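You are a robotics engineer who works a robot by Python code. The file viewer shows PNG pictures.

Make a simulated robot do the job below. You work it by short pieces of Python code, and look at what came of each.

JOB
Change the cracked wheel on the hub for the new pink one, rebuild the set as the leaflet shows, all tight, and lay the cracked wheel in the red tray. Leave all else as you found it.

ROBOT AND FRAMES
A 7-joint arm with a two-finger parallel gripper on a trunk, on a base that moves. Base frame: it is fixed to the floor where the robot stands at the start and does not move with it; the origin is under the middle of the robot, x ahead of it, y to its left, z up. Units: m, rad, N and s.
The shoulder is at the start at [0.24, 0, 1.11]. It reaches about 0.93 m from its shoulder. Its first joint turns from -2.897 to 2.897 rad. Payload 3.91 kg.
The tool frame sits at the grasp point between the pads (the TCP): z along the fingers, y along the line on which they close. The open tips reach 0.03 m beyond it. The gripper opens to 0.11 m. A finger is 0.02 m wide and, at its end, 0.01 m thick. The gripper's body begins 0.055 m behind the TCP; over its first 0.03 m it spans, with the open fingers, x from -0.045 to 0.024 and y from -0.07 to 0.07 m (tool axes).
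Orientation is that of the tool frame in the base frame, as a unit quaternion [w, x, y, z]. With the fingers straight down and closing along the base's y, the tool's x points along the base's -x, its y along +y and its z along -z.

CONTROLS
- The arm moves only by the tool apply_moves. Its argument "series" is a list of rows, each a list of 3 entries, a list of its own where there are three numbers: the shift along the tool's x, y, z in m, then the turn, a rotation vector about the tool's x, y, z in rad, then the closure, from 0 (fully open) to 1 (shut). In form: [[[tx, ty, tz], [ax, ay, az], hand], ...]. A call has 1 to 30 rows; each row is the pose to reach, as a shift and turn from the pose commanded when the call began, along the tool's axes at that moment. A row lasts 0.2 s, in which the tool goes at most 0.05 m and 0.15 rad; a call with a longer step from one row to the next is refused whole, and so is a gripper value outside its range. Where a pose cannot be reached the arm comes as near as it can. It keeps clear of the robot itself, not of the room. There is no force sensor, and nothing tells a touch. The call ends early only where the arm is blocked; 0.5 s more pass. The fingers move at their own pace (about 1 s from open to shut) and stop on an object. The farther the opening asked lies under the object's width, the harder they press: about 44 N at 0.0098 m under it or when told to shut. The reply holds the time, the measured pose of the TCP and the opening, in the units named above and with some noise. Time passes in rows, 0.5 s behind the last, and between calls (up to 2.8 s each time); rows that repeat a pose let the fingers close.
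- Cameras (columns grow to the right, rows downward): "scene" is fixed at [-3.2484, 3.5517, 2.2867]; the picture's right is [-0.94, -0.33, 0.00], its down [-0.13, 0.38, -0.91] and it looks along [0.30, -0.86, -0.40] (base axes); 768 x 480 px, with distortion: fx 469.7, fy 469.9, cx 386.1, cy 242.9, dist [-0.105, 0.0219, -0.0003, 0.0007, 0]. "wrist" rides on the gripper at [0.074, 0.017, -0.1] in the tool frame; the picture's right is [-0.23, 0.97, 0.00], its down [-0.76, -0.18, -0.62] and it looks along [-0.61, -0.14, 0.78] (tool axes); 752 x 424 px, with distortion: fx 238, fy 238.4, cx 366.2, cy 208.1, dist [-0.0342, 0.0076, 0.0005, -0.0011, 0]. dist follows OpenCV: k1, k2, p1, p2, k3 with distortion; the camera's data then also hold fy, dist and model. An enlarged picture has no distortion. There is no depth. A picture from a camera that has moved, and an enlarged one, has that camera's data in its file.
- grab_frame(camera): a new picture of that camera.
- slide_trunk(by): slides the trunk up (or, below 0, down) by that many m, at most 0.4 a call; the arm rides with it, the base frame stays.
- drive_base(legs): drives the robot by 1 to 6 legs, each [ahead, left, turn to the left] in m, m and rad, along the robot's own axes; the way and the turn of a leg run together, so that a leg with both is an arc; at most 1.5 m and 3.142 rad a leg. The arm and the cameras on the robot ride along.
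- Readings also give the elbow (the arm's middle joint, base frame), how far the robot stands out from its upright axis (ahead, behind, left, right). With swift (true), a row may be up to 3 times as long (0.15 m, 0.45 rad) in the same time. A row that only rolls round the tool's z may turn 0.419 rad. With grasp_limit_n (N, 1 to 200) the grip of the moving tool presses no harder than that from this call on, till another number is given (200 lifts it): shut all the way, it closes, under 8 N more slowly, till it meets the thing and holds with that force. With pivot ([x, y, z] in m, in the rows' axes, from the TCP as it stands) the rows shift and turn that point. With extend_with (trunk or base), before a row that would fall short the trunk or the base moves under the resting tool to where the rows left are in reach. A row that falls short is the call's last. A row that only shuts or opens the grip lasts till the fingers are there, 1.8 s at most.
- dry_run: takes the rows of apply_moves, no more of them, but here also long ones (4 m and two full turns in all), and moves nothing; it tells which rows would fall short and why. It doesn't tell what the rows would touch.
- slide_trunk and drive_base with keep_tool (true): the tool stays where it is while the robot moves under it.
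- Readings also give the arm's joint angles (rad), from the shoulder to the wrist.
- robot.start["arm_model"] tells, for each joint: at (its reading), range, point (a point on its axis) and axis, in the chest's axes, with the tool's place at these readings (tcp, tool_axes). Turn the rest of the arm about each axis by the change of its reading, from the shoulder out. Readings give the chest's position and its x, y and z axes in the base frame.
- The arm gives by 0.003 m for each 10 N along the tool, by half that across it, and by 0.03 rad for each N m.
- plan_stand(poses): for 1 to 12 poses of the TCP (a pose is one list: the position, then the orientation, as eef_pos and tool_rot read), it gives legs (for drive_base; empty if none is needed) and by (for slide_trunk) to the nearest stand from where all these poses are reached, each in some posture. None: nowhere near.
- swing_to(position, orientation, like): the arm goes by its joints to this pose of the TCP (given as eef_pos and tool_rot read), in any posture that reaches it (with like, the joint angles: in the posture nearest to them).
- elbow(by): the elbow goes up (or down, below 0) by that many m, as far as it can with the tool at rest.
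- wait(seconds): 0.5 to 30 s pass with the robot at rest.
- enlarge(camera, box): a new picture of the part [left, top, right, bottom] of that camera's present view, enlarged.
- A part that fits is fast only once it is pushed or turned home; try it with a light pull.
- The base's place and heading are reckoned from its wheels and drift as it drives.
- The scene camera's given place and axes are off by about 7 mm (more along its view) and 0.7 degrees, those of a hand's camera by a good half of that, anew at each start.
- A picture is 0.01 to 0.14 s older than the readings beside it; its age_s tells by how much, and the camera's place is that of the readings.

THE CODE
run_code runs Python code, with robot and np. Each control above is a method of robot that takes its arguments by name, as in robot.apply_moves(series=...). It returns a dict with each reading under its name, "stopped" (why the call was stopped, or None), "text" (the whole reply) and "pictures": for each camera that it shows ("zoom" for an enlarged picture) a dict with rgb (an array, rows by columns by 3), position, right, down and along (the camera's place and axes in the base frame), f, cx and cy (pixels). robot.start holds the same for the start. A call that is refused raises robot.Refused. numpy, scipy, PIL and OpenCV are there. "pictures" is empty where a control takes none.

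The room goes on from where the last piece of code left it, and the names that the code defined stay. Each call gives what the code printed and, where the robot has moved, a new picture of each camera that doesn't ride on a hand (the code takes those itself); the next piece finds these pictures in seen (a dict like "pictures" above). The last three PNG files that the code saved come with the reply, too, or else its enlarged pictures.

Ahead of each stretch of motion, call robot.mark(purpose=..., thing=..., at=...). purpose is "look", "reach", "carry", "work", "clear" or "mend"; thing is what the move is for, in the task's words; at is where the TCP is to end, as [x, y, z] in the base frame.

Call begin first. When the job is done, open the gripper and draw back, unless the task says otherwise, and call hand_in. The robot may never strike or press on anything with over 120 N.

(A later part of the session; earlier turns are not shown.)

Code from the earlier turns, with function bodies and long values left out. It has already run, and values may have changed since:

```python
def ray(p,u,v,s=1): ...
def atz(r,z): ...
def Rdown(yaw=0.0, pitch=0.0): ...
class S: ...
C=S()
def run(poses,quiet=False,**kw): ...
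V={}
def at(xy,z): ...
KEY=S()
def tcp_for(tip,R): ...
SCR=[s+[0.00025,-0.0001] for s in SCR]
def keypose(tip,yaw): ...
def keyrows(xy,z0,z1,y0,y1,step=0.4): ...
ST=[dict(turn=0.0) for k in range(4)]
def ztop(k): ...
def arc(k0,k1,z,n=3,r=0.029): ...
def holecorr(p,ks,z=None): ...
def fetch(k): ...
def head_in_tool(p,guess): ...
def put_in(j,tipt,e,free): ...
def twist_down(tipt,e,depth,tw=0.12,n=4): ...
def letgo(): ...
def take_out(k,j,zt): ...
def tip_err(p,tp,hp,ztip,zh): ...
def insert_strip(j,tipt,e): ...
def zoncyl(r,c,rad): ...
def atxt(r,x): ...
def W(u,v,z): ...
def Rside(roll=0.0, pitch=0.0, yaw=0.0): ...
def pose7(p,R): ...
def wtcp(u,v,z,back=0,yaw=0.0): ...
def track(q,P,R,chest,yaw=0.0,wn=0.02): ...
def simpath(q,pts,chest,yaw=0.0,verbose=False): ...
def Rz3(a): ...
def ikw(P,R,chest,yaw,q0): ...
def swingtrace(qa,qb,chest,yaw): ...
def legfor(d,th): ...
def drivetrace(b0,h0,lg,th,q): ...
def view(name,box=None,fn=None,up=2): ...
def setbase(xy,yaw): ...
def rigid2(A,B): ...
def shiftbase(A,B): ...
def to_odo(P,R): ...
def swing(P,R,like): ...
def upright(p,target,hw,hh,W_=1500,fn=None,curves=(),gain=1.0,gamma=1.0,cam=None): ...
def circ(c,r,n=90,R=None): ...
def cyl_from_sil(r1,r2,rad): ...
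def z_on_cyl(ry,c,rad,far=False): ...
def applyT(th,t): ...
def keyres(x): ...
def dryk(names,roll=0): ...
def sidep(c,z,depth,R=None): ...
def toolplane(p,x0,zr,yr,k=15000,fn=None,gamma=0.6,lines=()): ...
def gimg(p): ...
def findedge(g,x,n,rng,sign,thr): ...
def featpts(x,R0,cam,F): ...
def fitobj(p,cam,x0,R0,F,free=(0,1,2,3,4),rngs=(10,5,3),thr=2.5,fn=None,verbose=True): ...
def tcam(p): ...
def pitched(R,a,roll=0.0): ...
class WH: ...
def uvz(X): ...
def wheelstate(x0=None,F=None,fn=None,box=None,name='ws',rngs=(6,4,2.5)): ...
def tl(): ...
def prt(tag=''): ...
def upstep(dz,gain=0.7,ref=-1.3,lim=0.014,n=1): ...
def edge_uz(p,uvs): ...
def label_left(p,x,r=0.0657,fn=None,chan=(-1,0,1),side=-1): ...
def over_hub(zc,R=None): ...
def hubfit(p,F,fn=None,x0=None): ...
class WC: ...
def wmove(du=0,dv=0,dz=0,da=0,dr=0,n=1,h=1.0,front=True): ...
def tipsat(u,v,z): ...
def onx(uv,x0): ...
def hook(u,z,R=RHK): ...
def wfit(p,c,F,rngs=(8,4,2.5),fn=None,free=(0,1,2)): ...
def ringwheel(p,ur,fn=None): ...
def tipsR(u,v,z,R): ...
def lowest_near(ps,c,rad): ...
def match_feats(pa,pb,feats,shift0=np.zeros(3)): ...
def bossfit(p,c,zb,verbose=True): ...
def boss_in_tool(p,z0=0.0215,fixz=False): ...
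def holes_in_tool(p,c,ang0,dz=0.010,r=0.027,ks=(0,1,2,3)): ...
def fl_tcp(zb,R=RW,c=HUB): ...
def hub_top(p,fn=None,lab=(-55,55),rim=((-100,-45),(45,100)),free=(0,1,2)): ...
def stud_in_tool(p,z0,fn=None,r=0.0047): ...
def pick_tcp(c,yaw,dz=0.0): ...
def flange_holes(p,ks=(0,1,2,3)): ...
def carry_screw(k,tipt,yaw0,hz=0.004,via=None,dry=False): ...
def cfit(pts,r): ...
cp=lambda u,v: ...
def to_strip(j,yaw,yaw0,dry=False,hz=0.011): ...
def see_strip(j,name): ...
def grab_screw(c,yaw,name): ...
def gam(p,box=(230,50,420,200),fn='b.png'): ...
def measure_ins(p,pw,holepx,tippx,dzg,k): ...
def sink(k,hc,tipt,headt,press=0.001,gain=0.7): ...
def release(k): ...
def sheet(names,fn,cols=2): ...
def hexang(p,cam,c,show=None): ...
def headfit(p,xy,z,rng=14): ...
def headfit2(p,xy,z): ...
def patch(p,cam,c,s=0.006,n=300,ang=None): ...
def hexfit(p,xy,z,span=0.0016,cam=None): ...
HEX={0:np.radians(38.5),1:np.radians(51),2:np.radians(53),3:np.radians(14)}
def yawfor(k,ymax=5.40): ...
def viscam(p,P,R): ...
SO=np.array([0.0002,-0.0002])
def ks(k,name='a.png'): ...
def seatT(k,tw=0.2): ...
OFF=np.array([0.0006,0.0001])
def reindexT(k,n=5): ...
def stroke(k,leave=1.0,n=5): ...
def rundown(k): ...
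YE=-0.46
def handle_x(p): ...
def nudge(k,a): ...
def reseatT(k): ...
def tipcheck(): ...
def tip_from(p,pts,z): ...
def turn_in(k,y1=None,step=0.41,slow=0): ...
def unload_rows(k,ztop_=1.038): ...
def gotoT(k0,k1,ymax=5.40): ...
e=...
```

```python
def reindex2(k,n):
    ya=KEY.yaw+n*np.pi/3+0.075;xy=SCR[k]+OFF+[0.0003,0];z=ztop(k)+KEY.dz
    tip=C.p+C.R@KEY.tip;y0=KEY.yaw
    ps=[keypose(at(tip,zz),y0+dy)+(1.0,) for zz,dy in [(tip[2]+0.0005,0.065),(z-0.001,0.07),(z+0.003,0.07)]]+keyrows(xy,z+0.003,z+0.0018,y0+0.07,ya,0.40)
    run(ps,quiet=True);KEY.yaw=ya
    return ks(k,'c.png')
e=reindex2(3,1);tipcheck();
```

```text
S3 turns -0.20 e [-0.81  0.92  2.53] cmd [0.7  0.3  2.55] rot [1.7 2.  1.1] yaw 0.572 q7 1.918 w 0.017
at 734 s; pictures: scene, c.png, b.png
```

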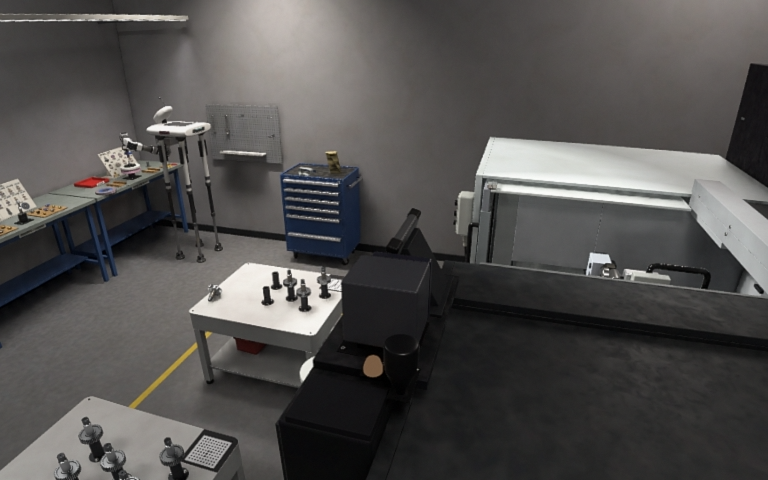

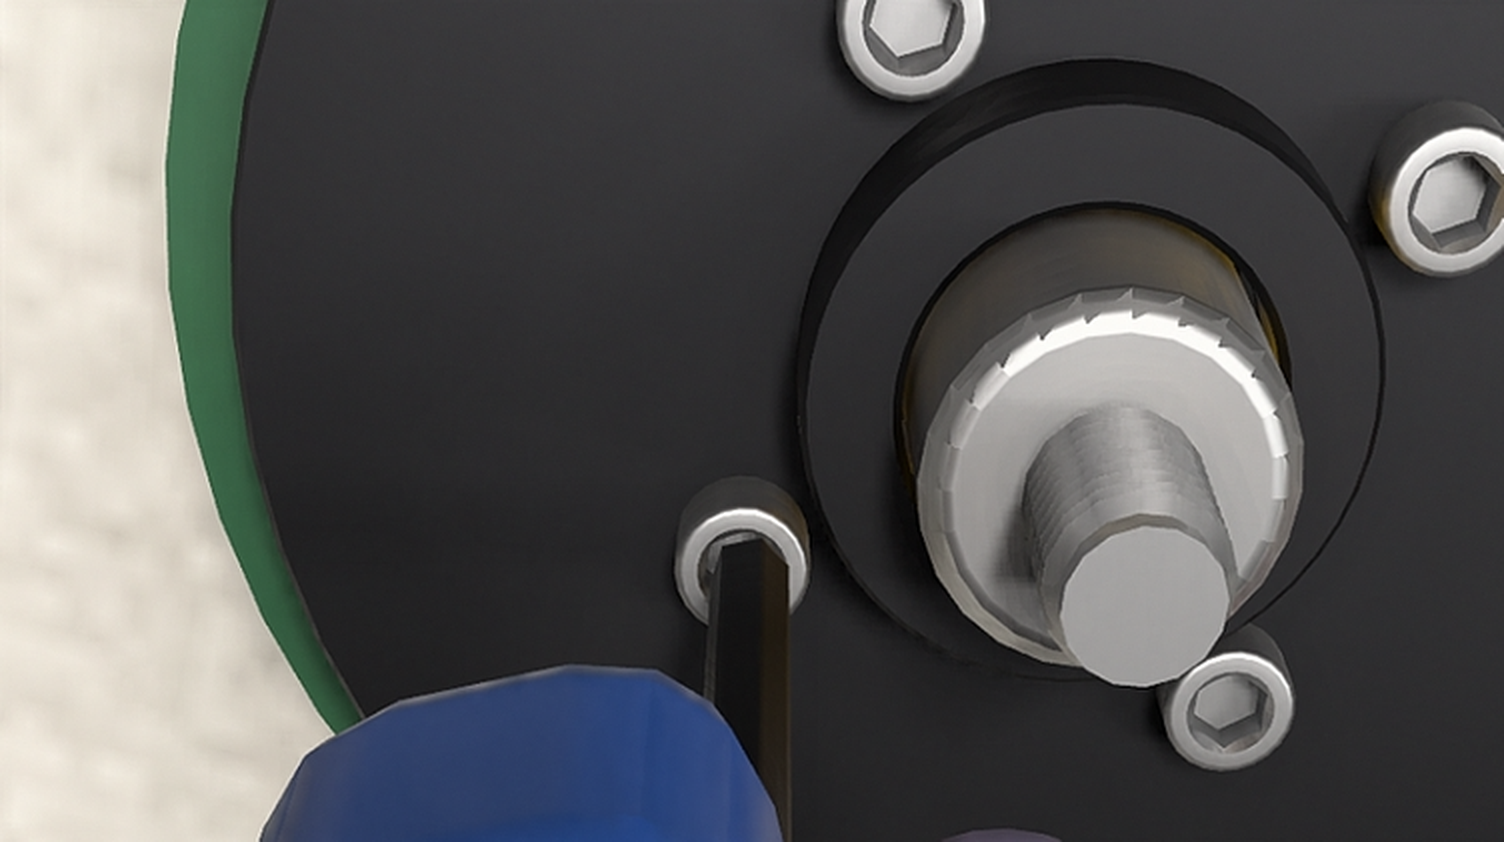

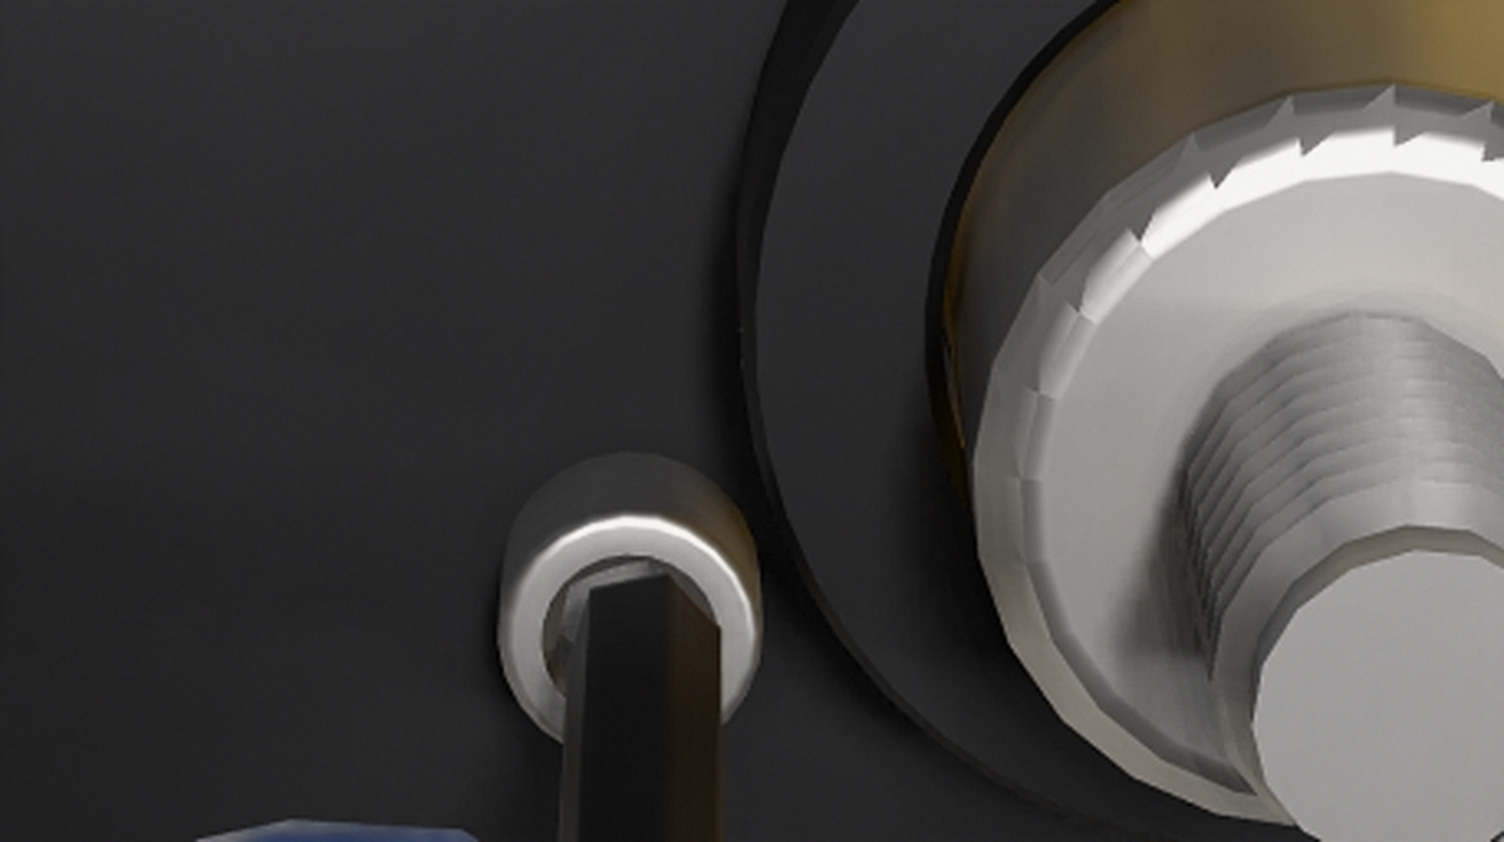

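```python
def direct_e(k,tippx,sockpx):
    p=V['kt'];KEY.tip=tip_from(p,tippx,KEY.tip[2]);ks(k)
    sc=atz(ray(viscam(p,KEY.P,KEY.R),*sockpx,2),ztop(k));e=KEY.P+KEY.R@KEY.tip-sc
    print('tip',(KEY.tip*1000).round(2),'direct e',(e*1000).round(2));KEY.e[:2]=e[:2]
def seatS(k,ya):
    e,cm=KEY.e,KEY.cm
    xy=SCR[k]+SO+(cm-e)[:2];KEY.dz=float(np.clip(cm[2]-e[2],-0.0005,0.0015));z=ztop(k)+KEY.dz
    run([keypose(at(xy,z+dz),ya+dy)+(1.0,) for dz,dy in [(0.0005,0),(-0.001,0.02),(-0.003,-0.02),(-0.0045,0.01),(-0.0047,-0.04)]],quiet=True);KEY.yaw=ya-0.04;KEY.xy=xy
    return ks(k)
direct_e(3,[(591,590),(668,574),(721,630)],(630,645))
e=seatS(3,0.625)
if e[2]<-0.0027:
    ST[3]['turn']+=KEY.yaw-(-0.55+np.pi/3);H0=handle_x(V['kz'])
    e=turn_in(3,KEY.yaw-(ST[3]['turn']+2.05),step=0.16);print(np.nanmedian(handle_x(V['kz'])-H0),ST[3]['turn'])
```

```text
S3 turns -0.20 e [-0.73  0.83  2.53] cmd [0.78 0.21 2.55] rot [1.7 2.  1.1] yaw 0.572 q7 1.918 w 0.017
tip [ -3.15   0.53 100.1 ] direct e [-1.11  0.15  2.53]
S3 turns -0.20 e [ 0.06  0.34 -3.33] cmd [ 1.89  0.07 -4.68] rot [ 1.  -0.6  8. ] yaw 0.585 q7 1.897 w 0.017
S3 turns -0.33 e [ 0.33  0.09 -3.31] cmd [ 1.15  0.18 -4.58] rot [ 2.4  3.4 17.9] yaw -0.295 q7 2.726 w 0.017
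-0.46021983557482626 -2.05
at 737 s; pictures: scene, a.png
```

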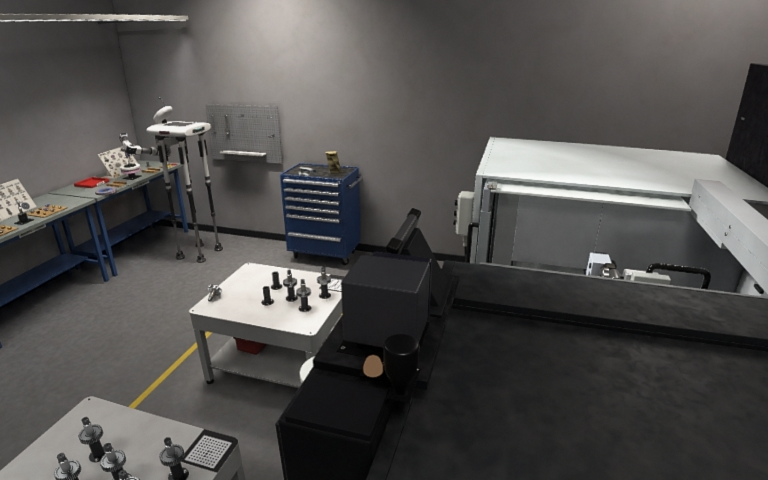

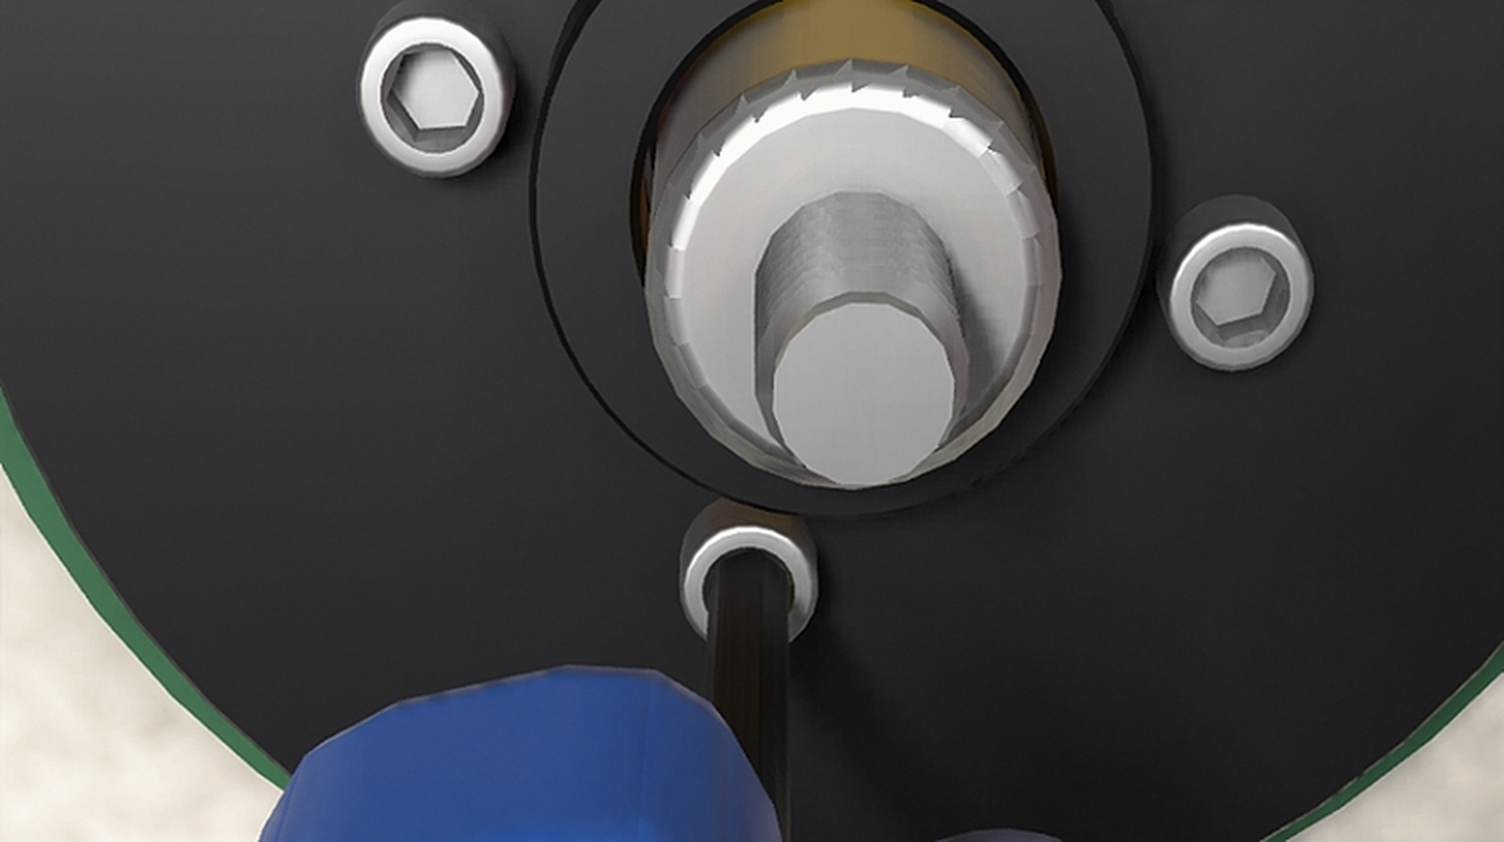

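```python
def unload_rows(k,ztop_=1.038):
    tip=C.p+C.R@KEY.tip;y0=KEY.yaw
    return [keypose(at(tip,z),y0+dy)+(1.0,) for z,dy in [(tip[2]+0.0005,0.10),(tip[2]+0.003,0.12),(tip[2]+0.008,0.12),(ztop_,0.12)]],tip,y0+0.12
e=gotoT(3,1);tipcheck();
```

```text
S1 turns 0.71 e [-0.05  0.09  2.18] cmd [0.9 0.3 2.5] rot [0.2 1.  0.1] yaw 4.896 q7 -2.302 w 0.017
at 741 s; pictures: scene, c.png, b.png
```

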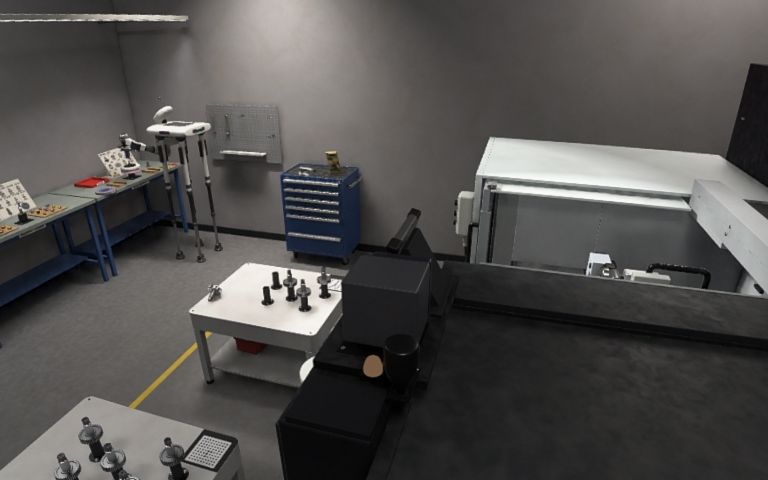

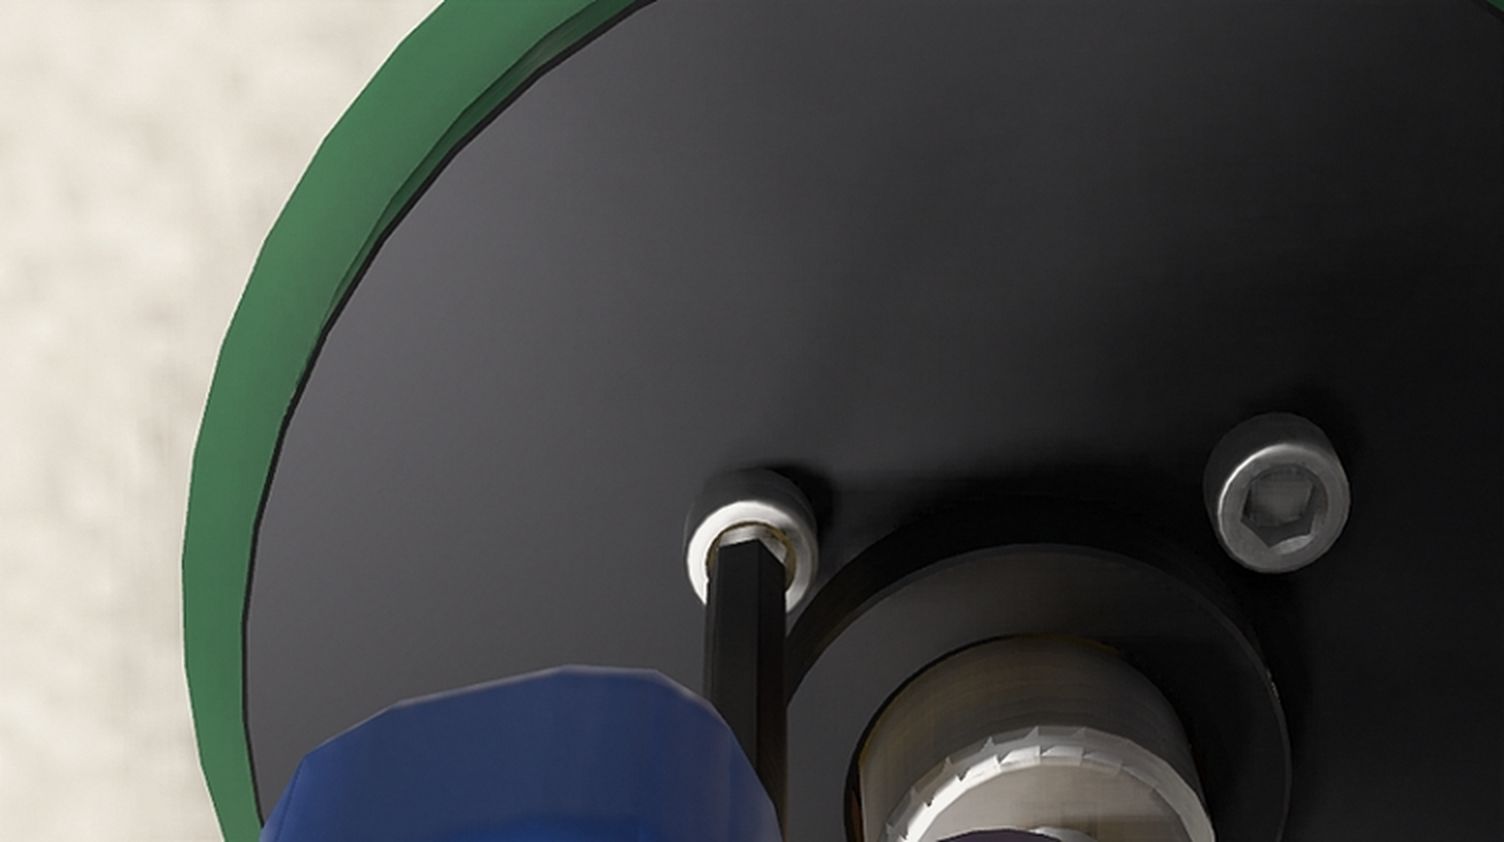

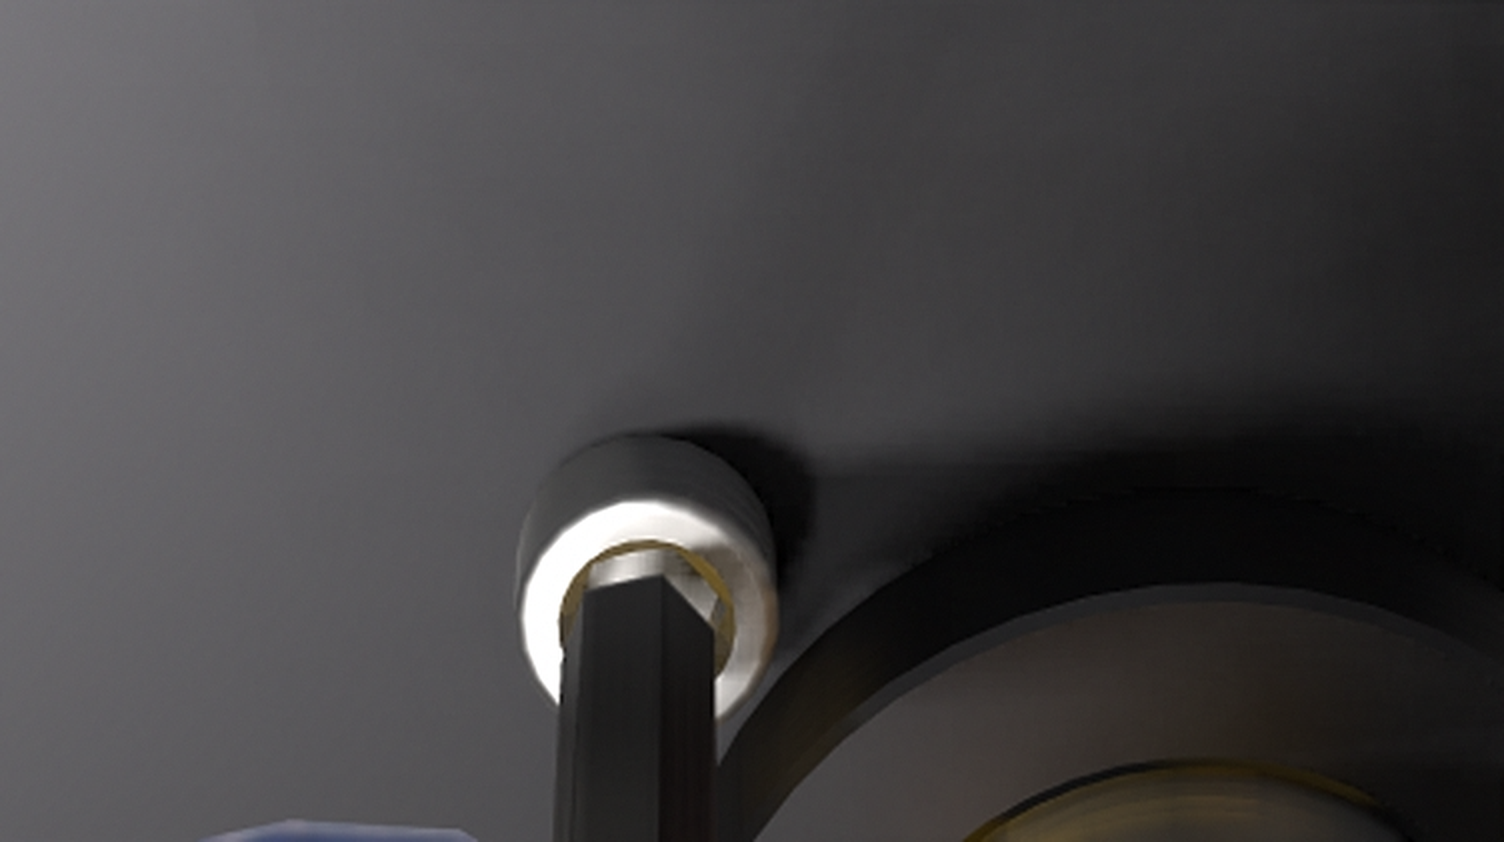

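```python
direct_e(1,[(586,591),(662,575),(715,631)],(646,628))
e=seatT(1,tw=0.22)
if e[2]<-0.0027:
    ST[1]['turn']-=0.1
    e=turn_in(1,KEY.yaw-ST[1]['turn'],step=0.40);YEND=KEY.yaw
    e=reindex2(1,2);tipcheck()
```

```text
S1 turns 0.71 e [-0.23  0.05  2.18] cmd [0.73 0.26 2.5 ] rot [0.2 1.  0.1] yaw 4.896 q7 -2.302 w 0.017
tip [ -3.16   0.35 100.1 ] direct e [-0.23  0.17  2.18]
S1 turns 0.71 e [ 0.02 -0.28 -3.49] cmd [ 0.95  0.09 -4.38] rot [ 1.2 -4.2  4.5] yaw 4.676 q7 -2.103 w 0.017
S1 turns 0.00 e [ 0.52  0.59 -3.27] cmd [ 0.68  0.19 -4.28] rot [ 2.8 -5.9 -1.2] yaw 0.307 q7 2.227 w 0.017
S1 turns 0.00 e [-0.3  -0.17  1.82] cmd [0.7  0.3  2.12] rot [-2.   0.7  2.5] yaw 2.476 q7 0.11 w 0.017
at 748 s; pictures: scene, a.png, c.png, b.png
```

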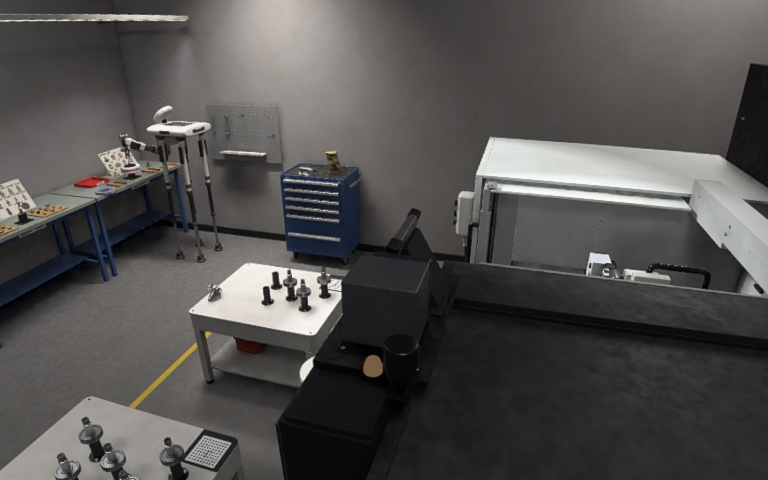

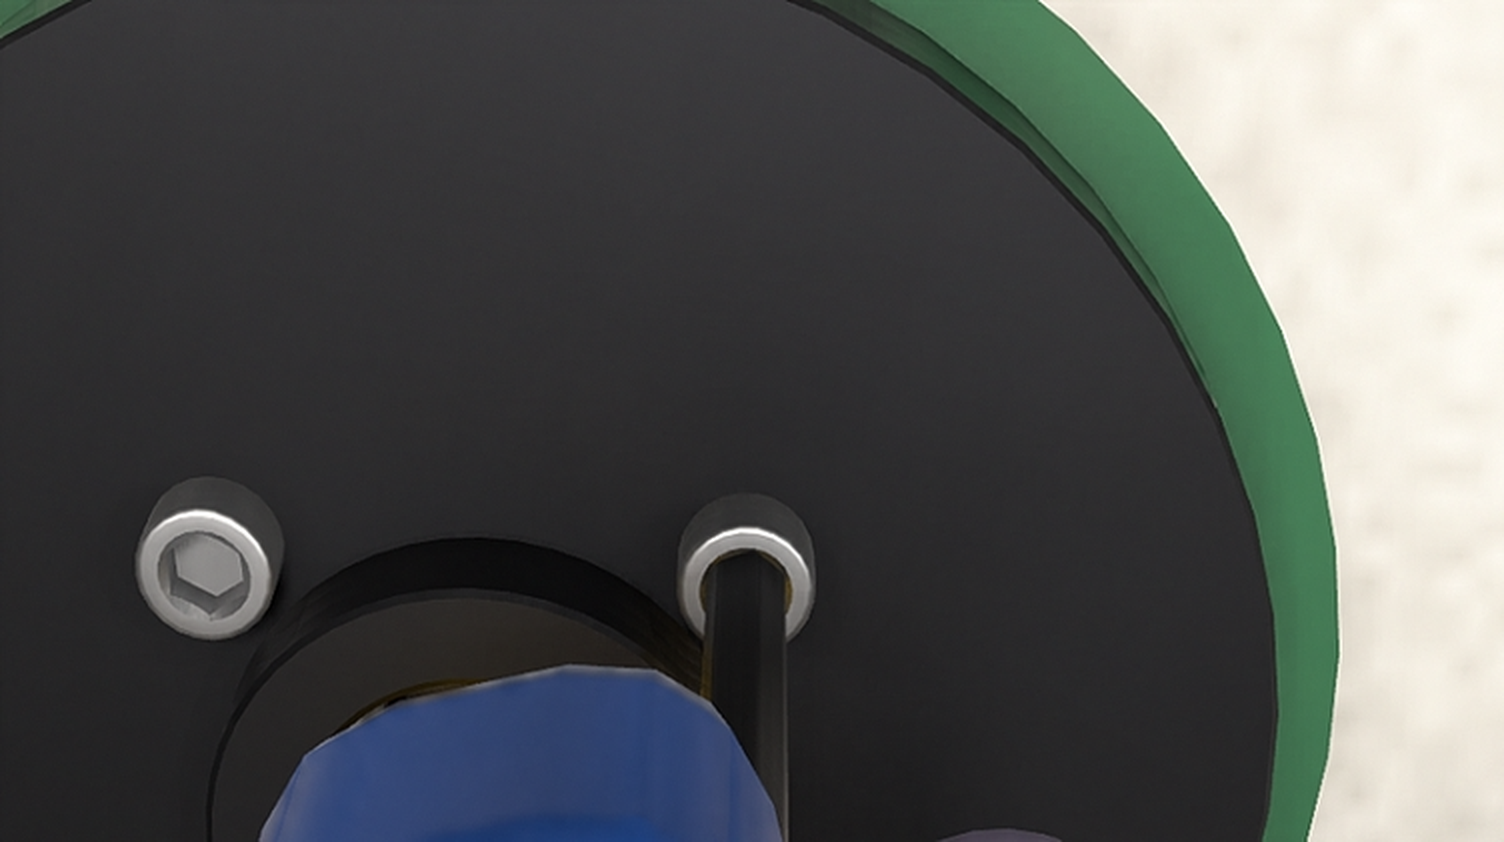

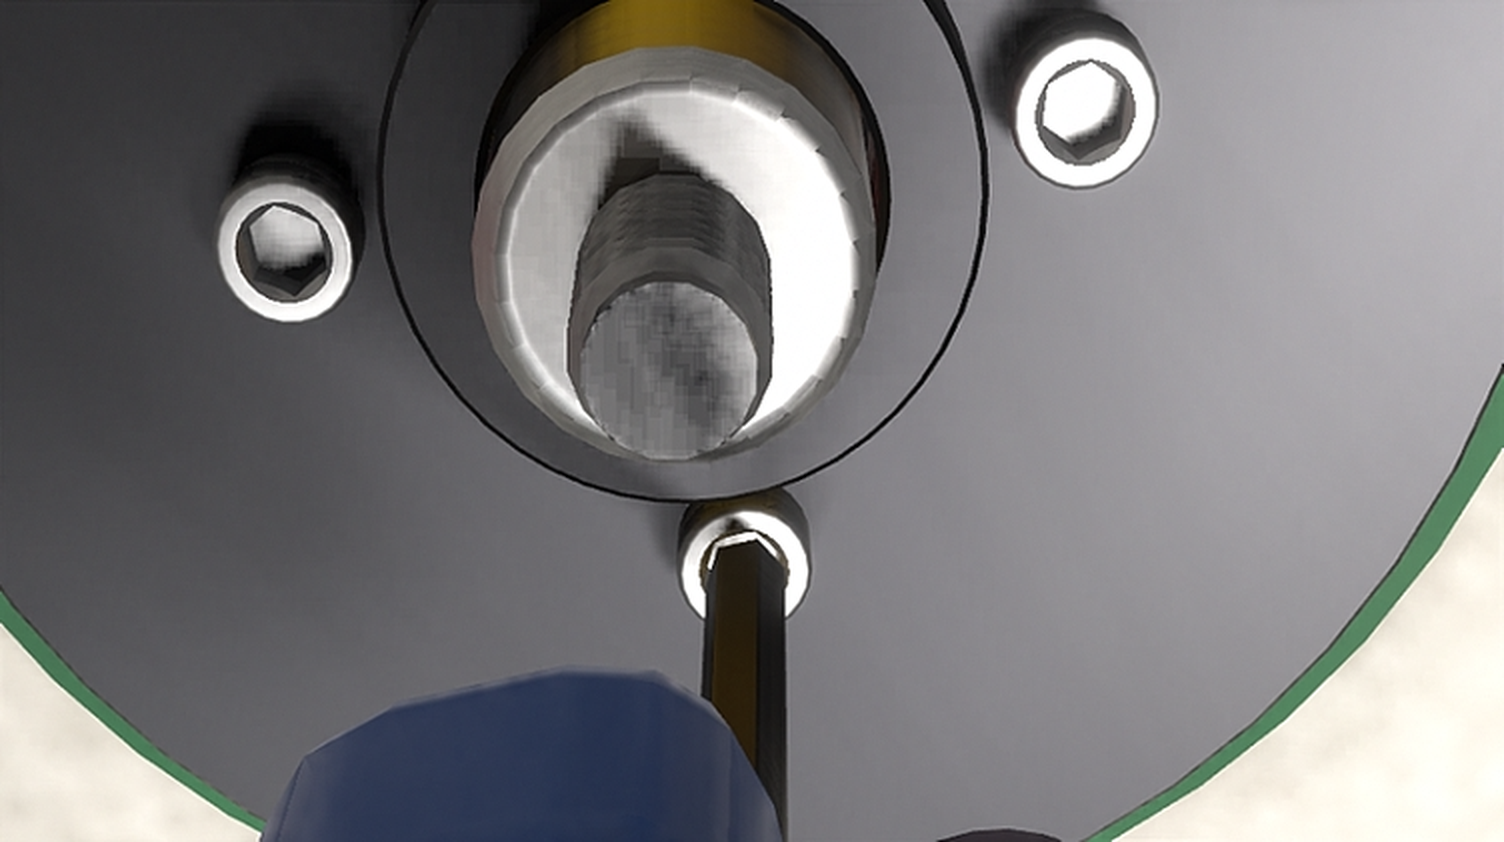

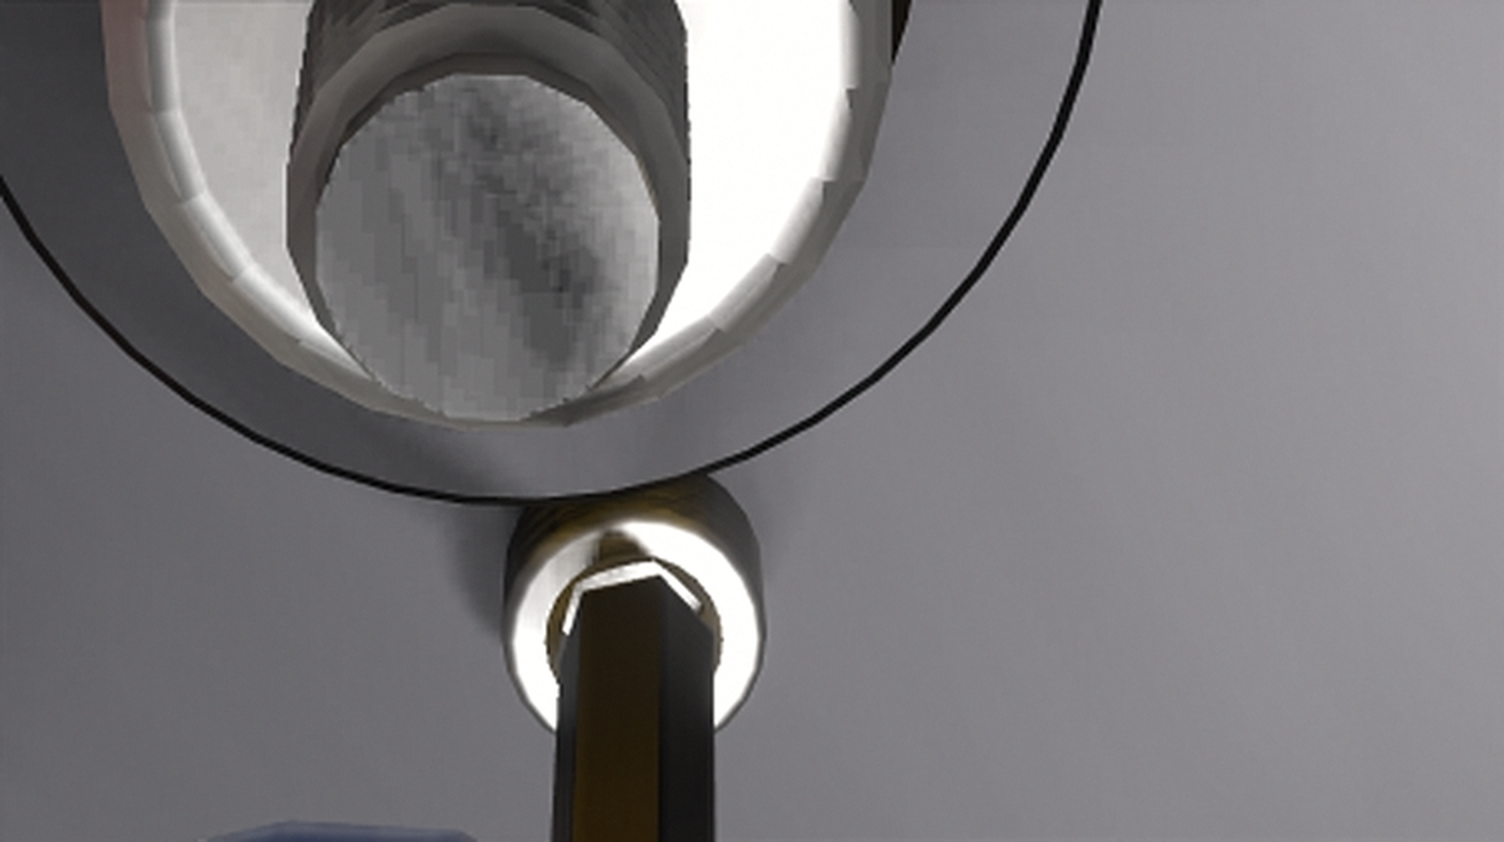

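```python
direct_e(1,[(583,593),(660,576),(713,633)],(634,647))
e=seatS(1,2.51)
if e[2]<-0.0027:
    ST[1]['turn']+=KEY.yaw-(YEND+2*np.pi/3);H0=handle_x(V['kz'])
    e=turn_in(1,KEY.yaw-(ST[1]['turn']+2.05),step=0.28,slow=0.6);print(np.nanmedian(handle_x(V['kz'])-H0),ST[1]['turn'])
```

```text
S1 turns 0.00 e [-0.27 -0.01  1.82] cmd [0.72 0.46 2.12] rot [-2.   0.7  2.5] yaw 2.476 q7 0.11 w 0.017
tip [ -3.24   0.21 100.1 ] direct e [ 0.33 -0.54  1.82]
S1 turns 0.00 e [-0.54  0.7  -3.65] cmd [ 0.39  1.   -4.4 ] rot [-1.6 -4.6  6.7] yaw 2.470 q7 0.11 w 0.017
S1 turns -0.33 e [ 0.34  0.72 -3.27] cmd [ 0.4   0.65 -4.3 ] rot [-5.1 -5.4 15.8] yaw 0.351 q7 2.166 w 0.017
-1.2086934780180045 -2.05
at 751 s; pictures: scene, a.png
```

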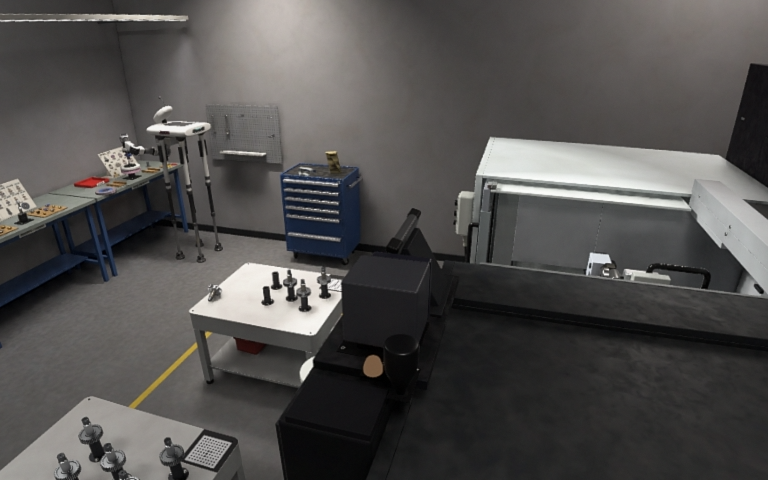

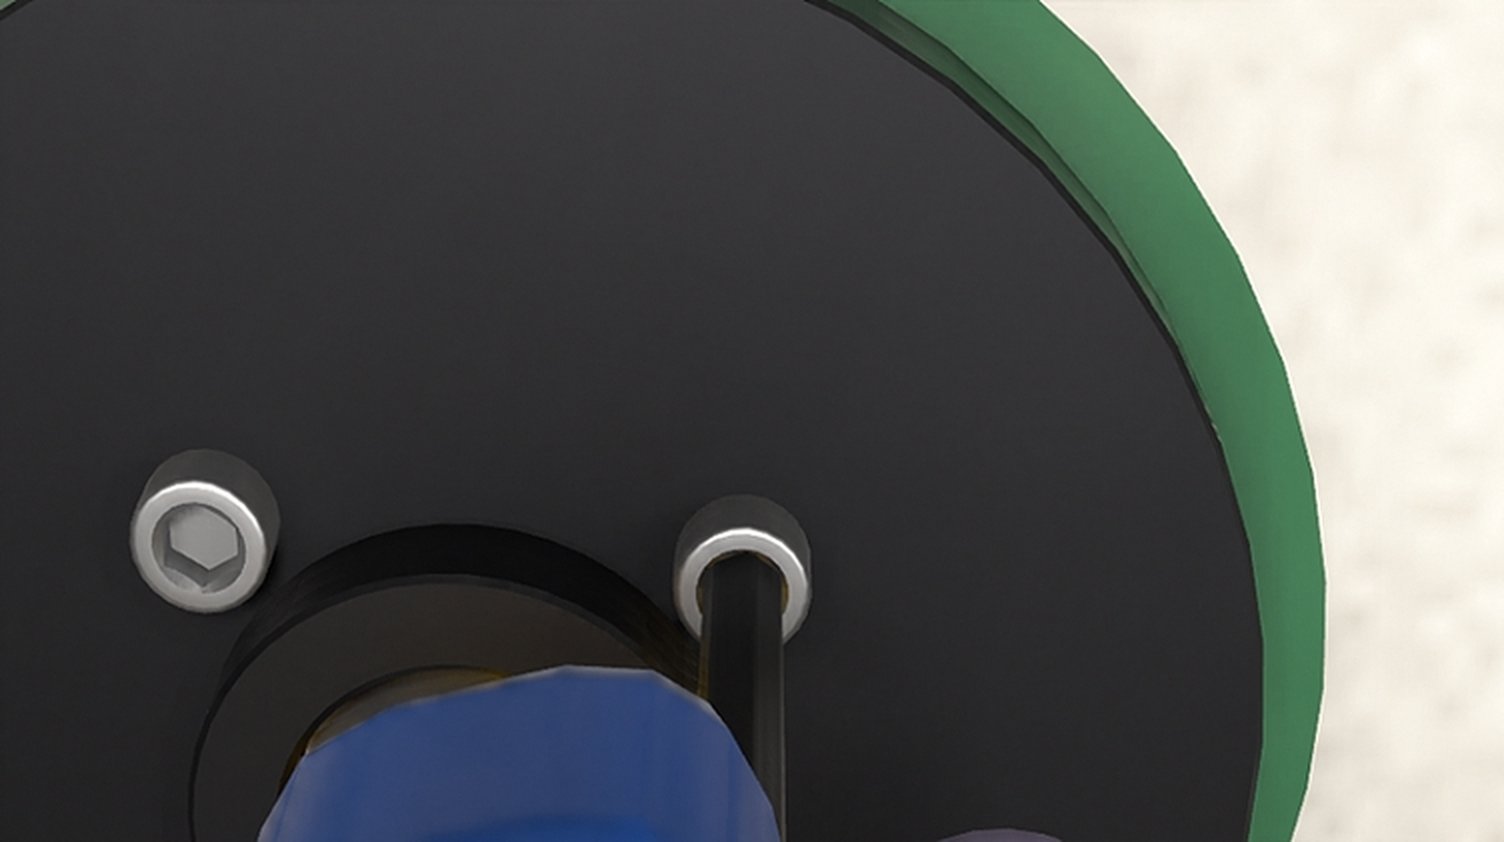

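```python
HEX[0]=-0.42+0.13+np.pi/6
e=gotoT(1,0,ymax=0.9);print(KEY.yaw);tipcheck();
```

```text
S0 turns -0.25 e [-0.54  0.24  1.59] cmd [0.9 0.3 2.5] rot [ 0.4 -4.5  1. ] yaw 0.817 q7 1.761 w 0.017
0.8171975511965976
at 754 s; pictures: scene, c.png, b.png
```

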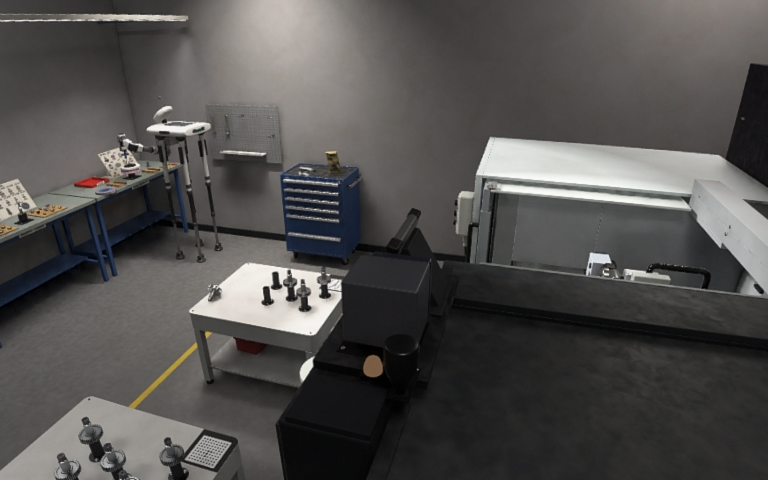

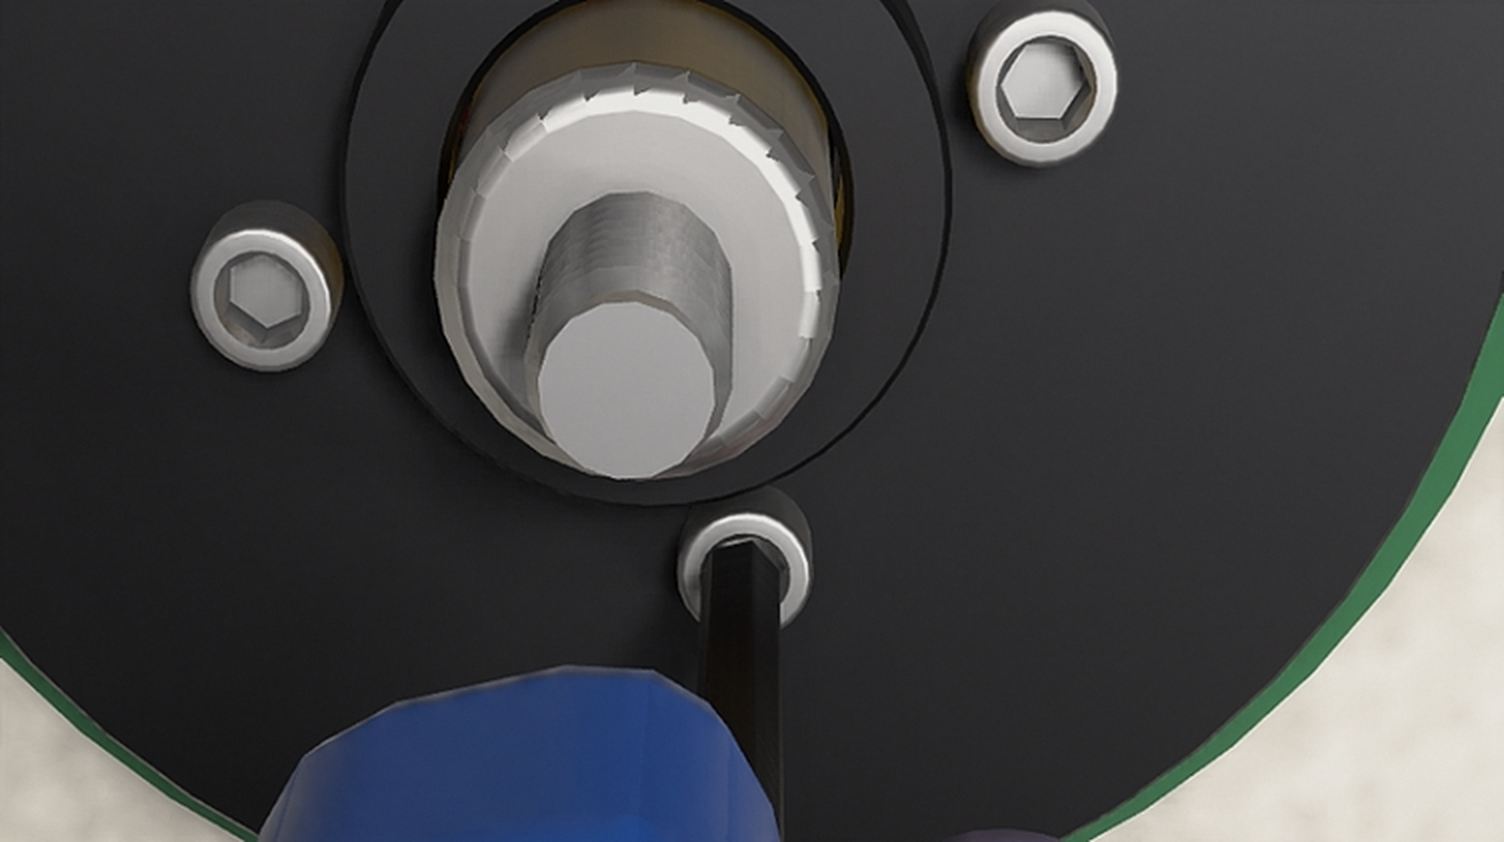

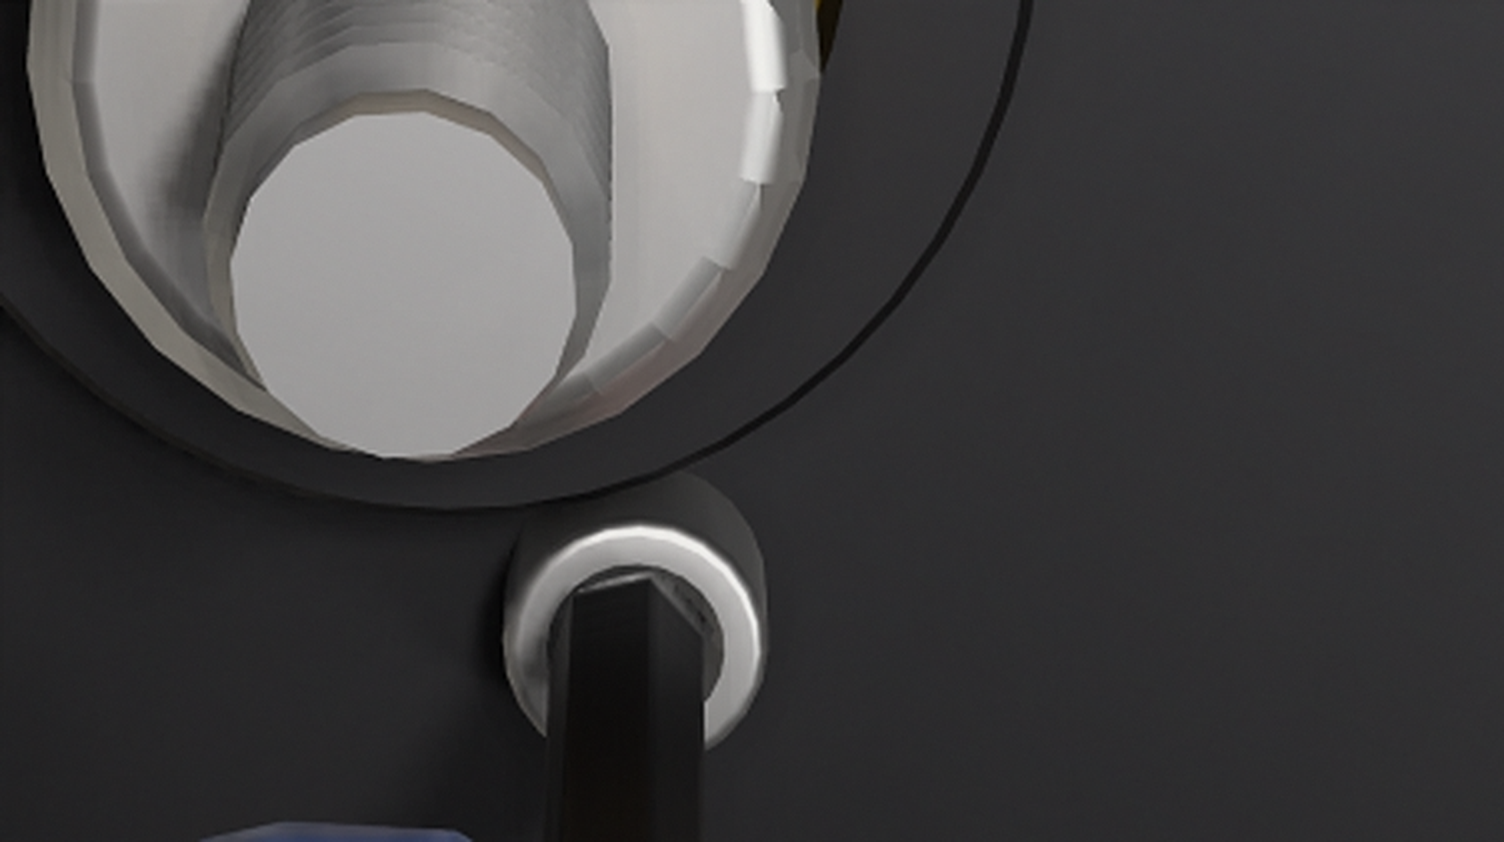

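```python
direct_e(0,[(574,595),(650,578),(703,636)],(635,654))
e=seatS(0,0.78)
if e[2]<-0.0027:
    ST[0]['turn']+=KEY.yaw-(-0.42+np.pi/3);H0=handle_x(V['kz'])
    e=turn_in(0,KEY.yaw-(ST[0]['turn']+2.15),step=0.16);print(np.nanmedian(handle_x(V['kz'])-H0),ST[0]['turn'])
```

```text
S0 turns -0.25 e [-0.24  0.01  1.59] cmd [1.2  0.07 2.5 ] rot [ 0.4 -4.5  1. ] yaw 0.817 q7 1.761 w 0.017
tip [ -3.28  -0.16 100.1 ] direct e [-0.41 -0.63  1.59]
S0 turns -0.25 e [ 0.43  0.65 -3.35] cmd [ 1.6   0.7  -3.79] rot [-0.6 -0.3  5.2] yaw 0.740 q7 1.834 w 0.017
S0 turns -0.34 e [ 0.57  0.3  -3.29] cmd [ 1.    0.5  -3.69] rot [-7.1 -1.4 14.5] yaw 0.067 q7 2.482 w 0.017
-0.4016005428214704 -2.15
at 756 s; pictures: scene, a.png
```

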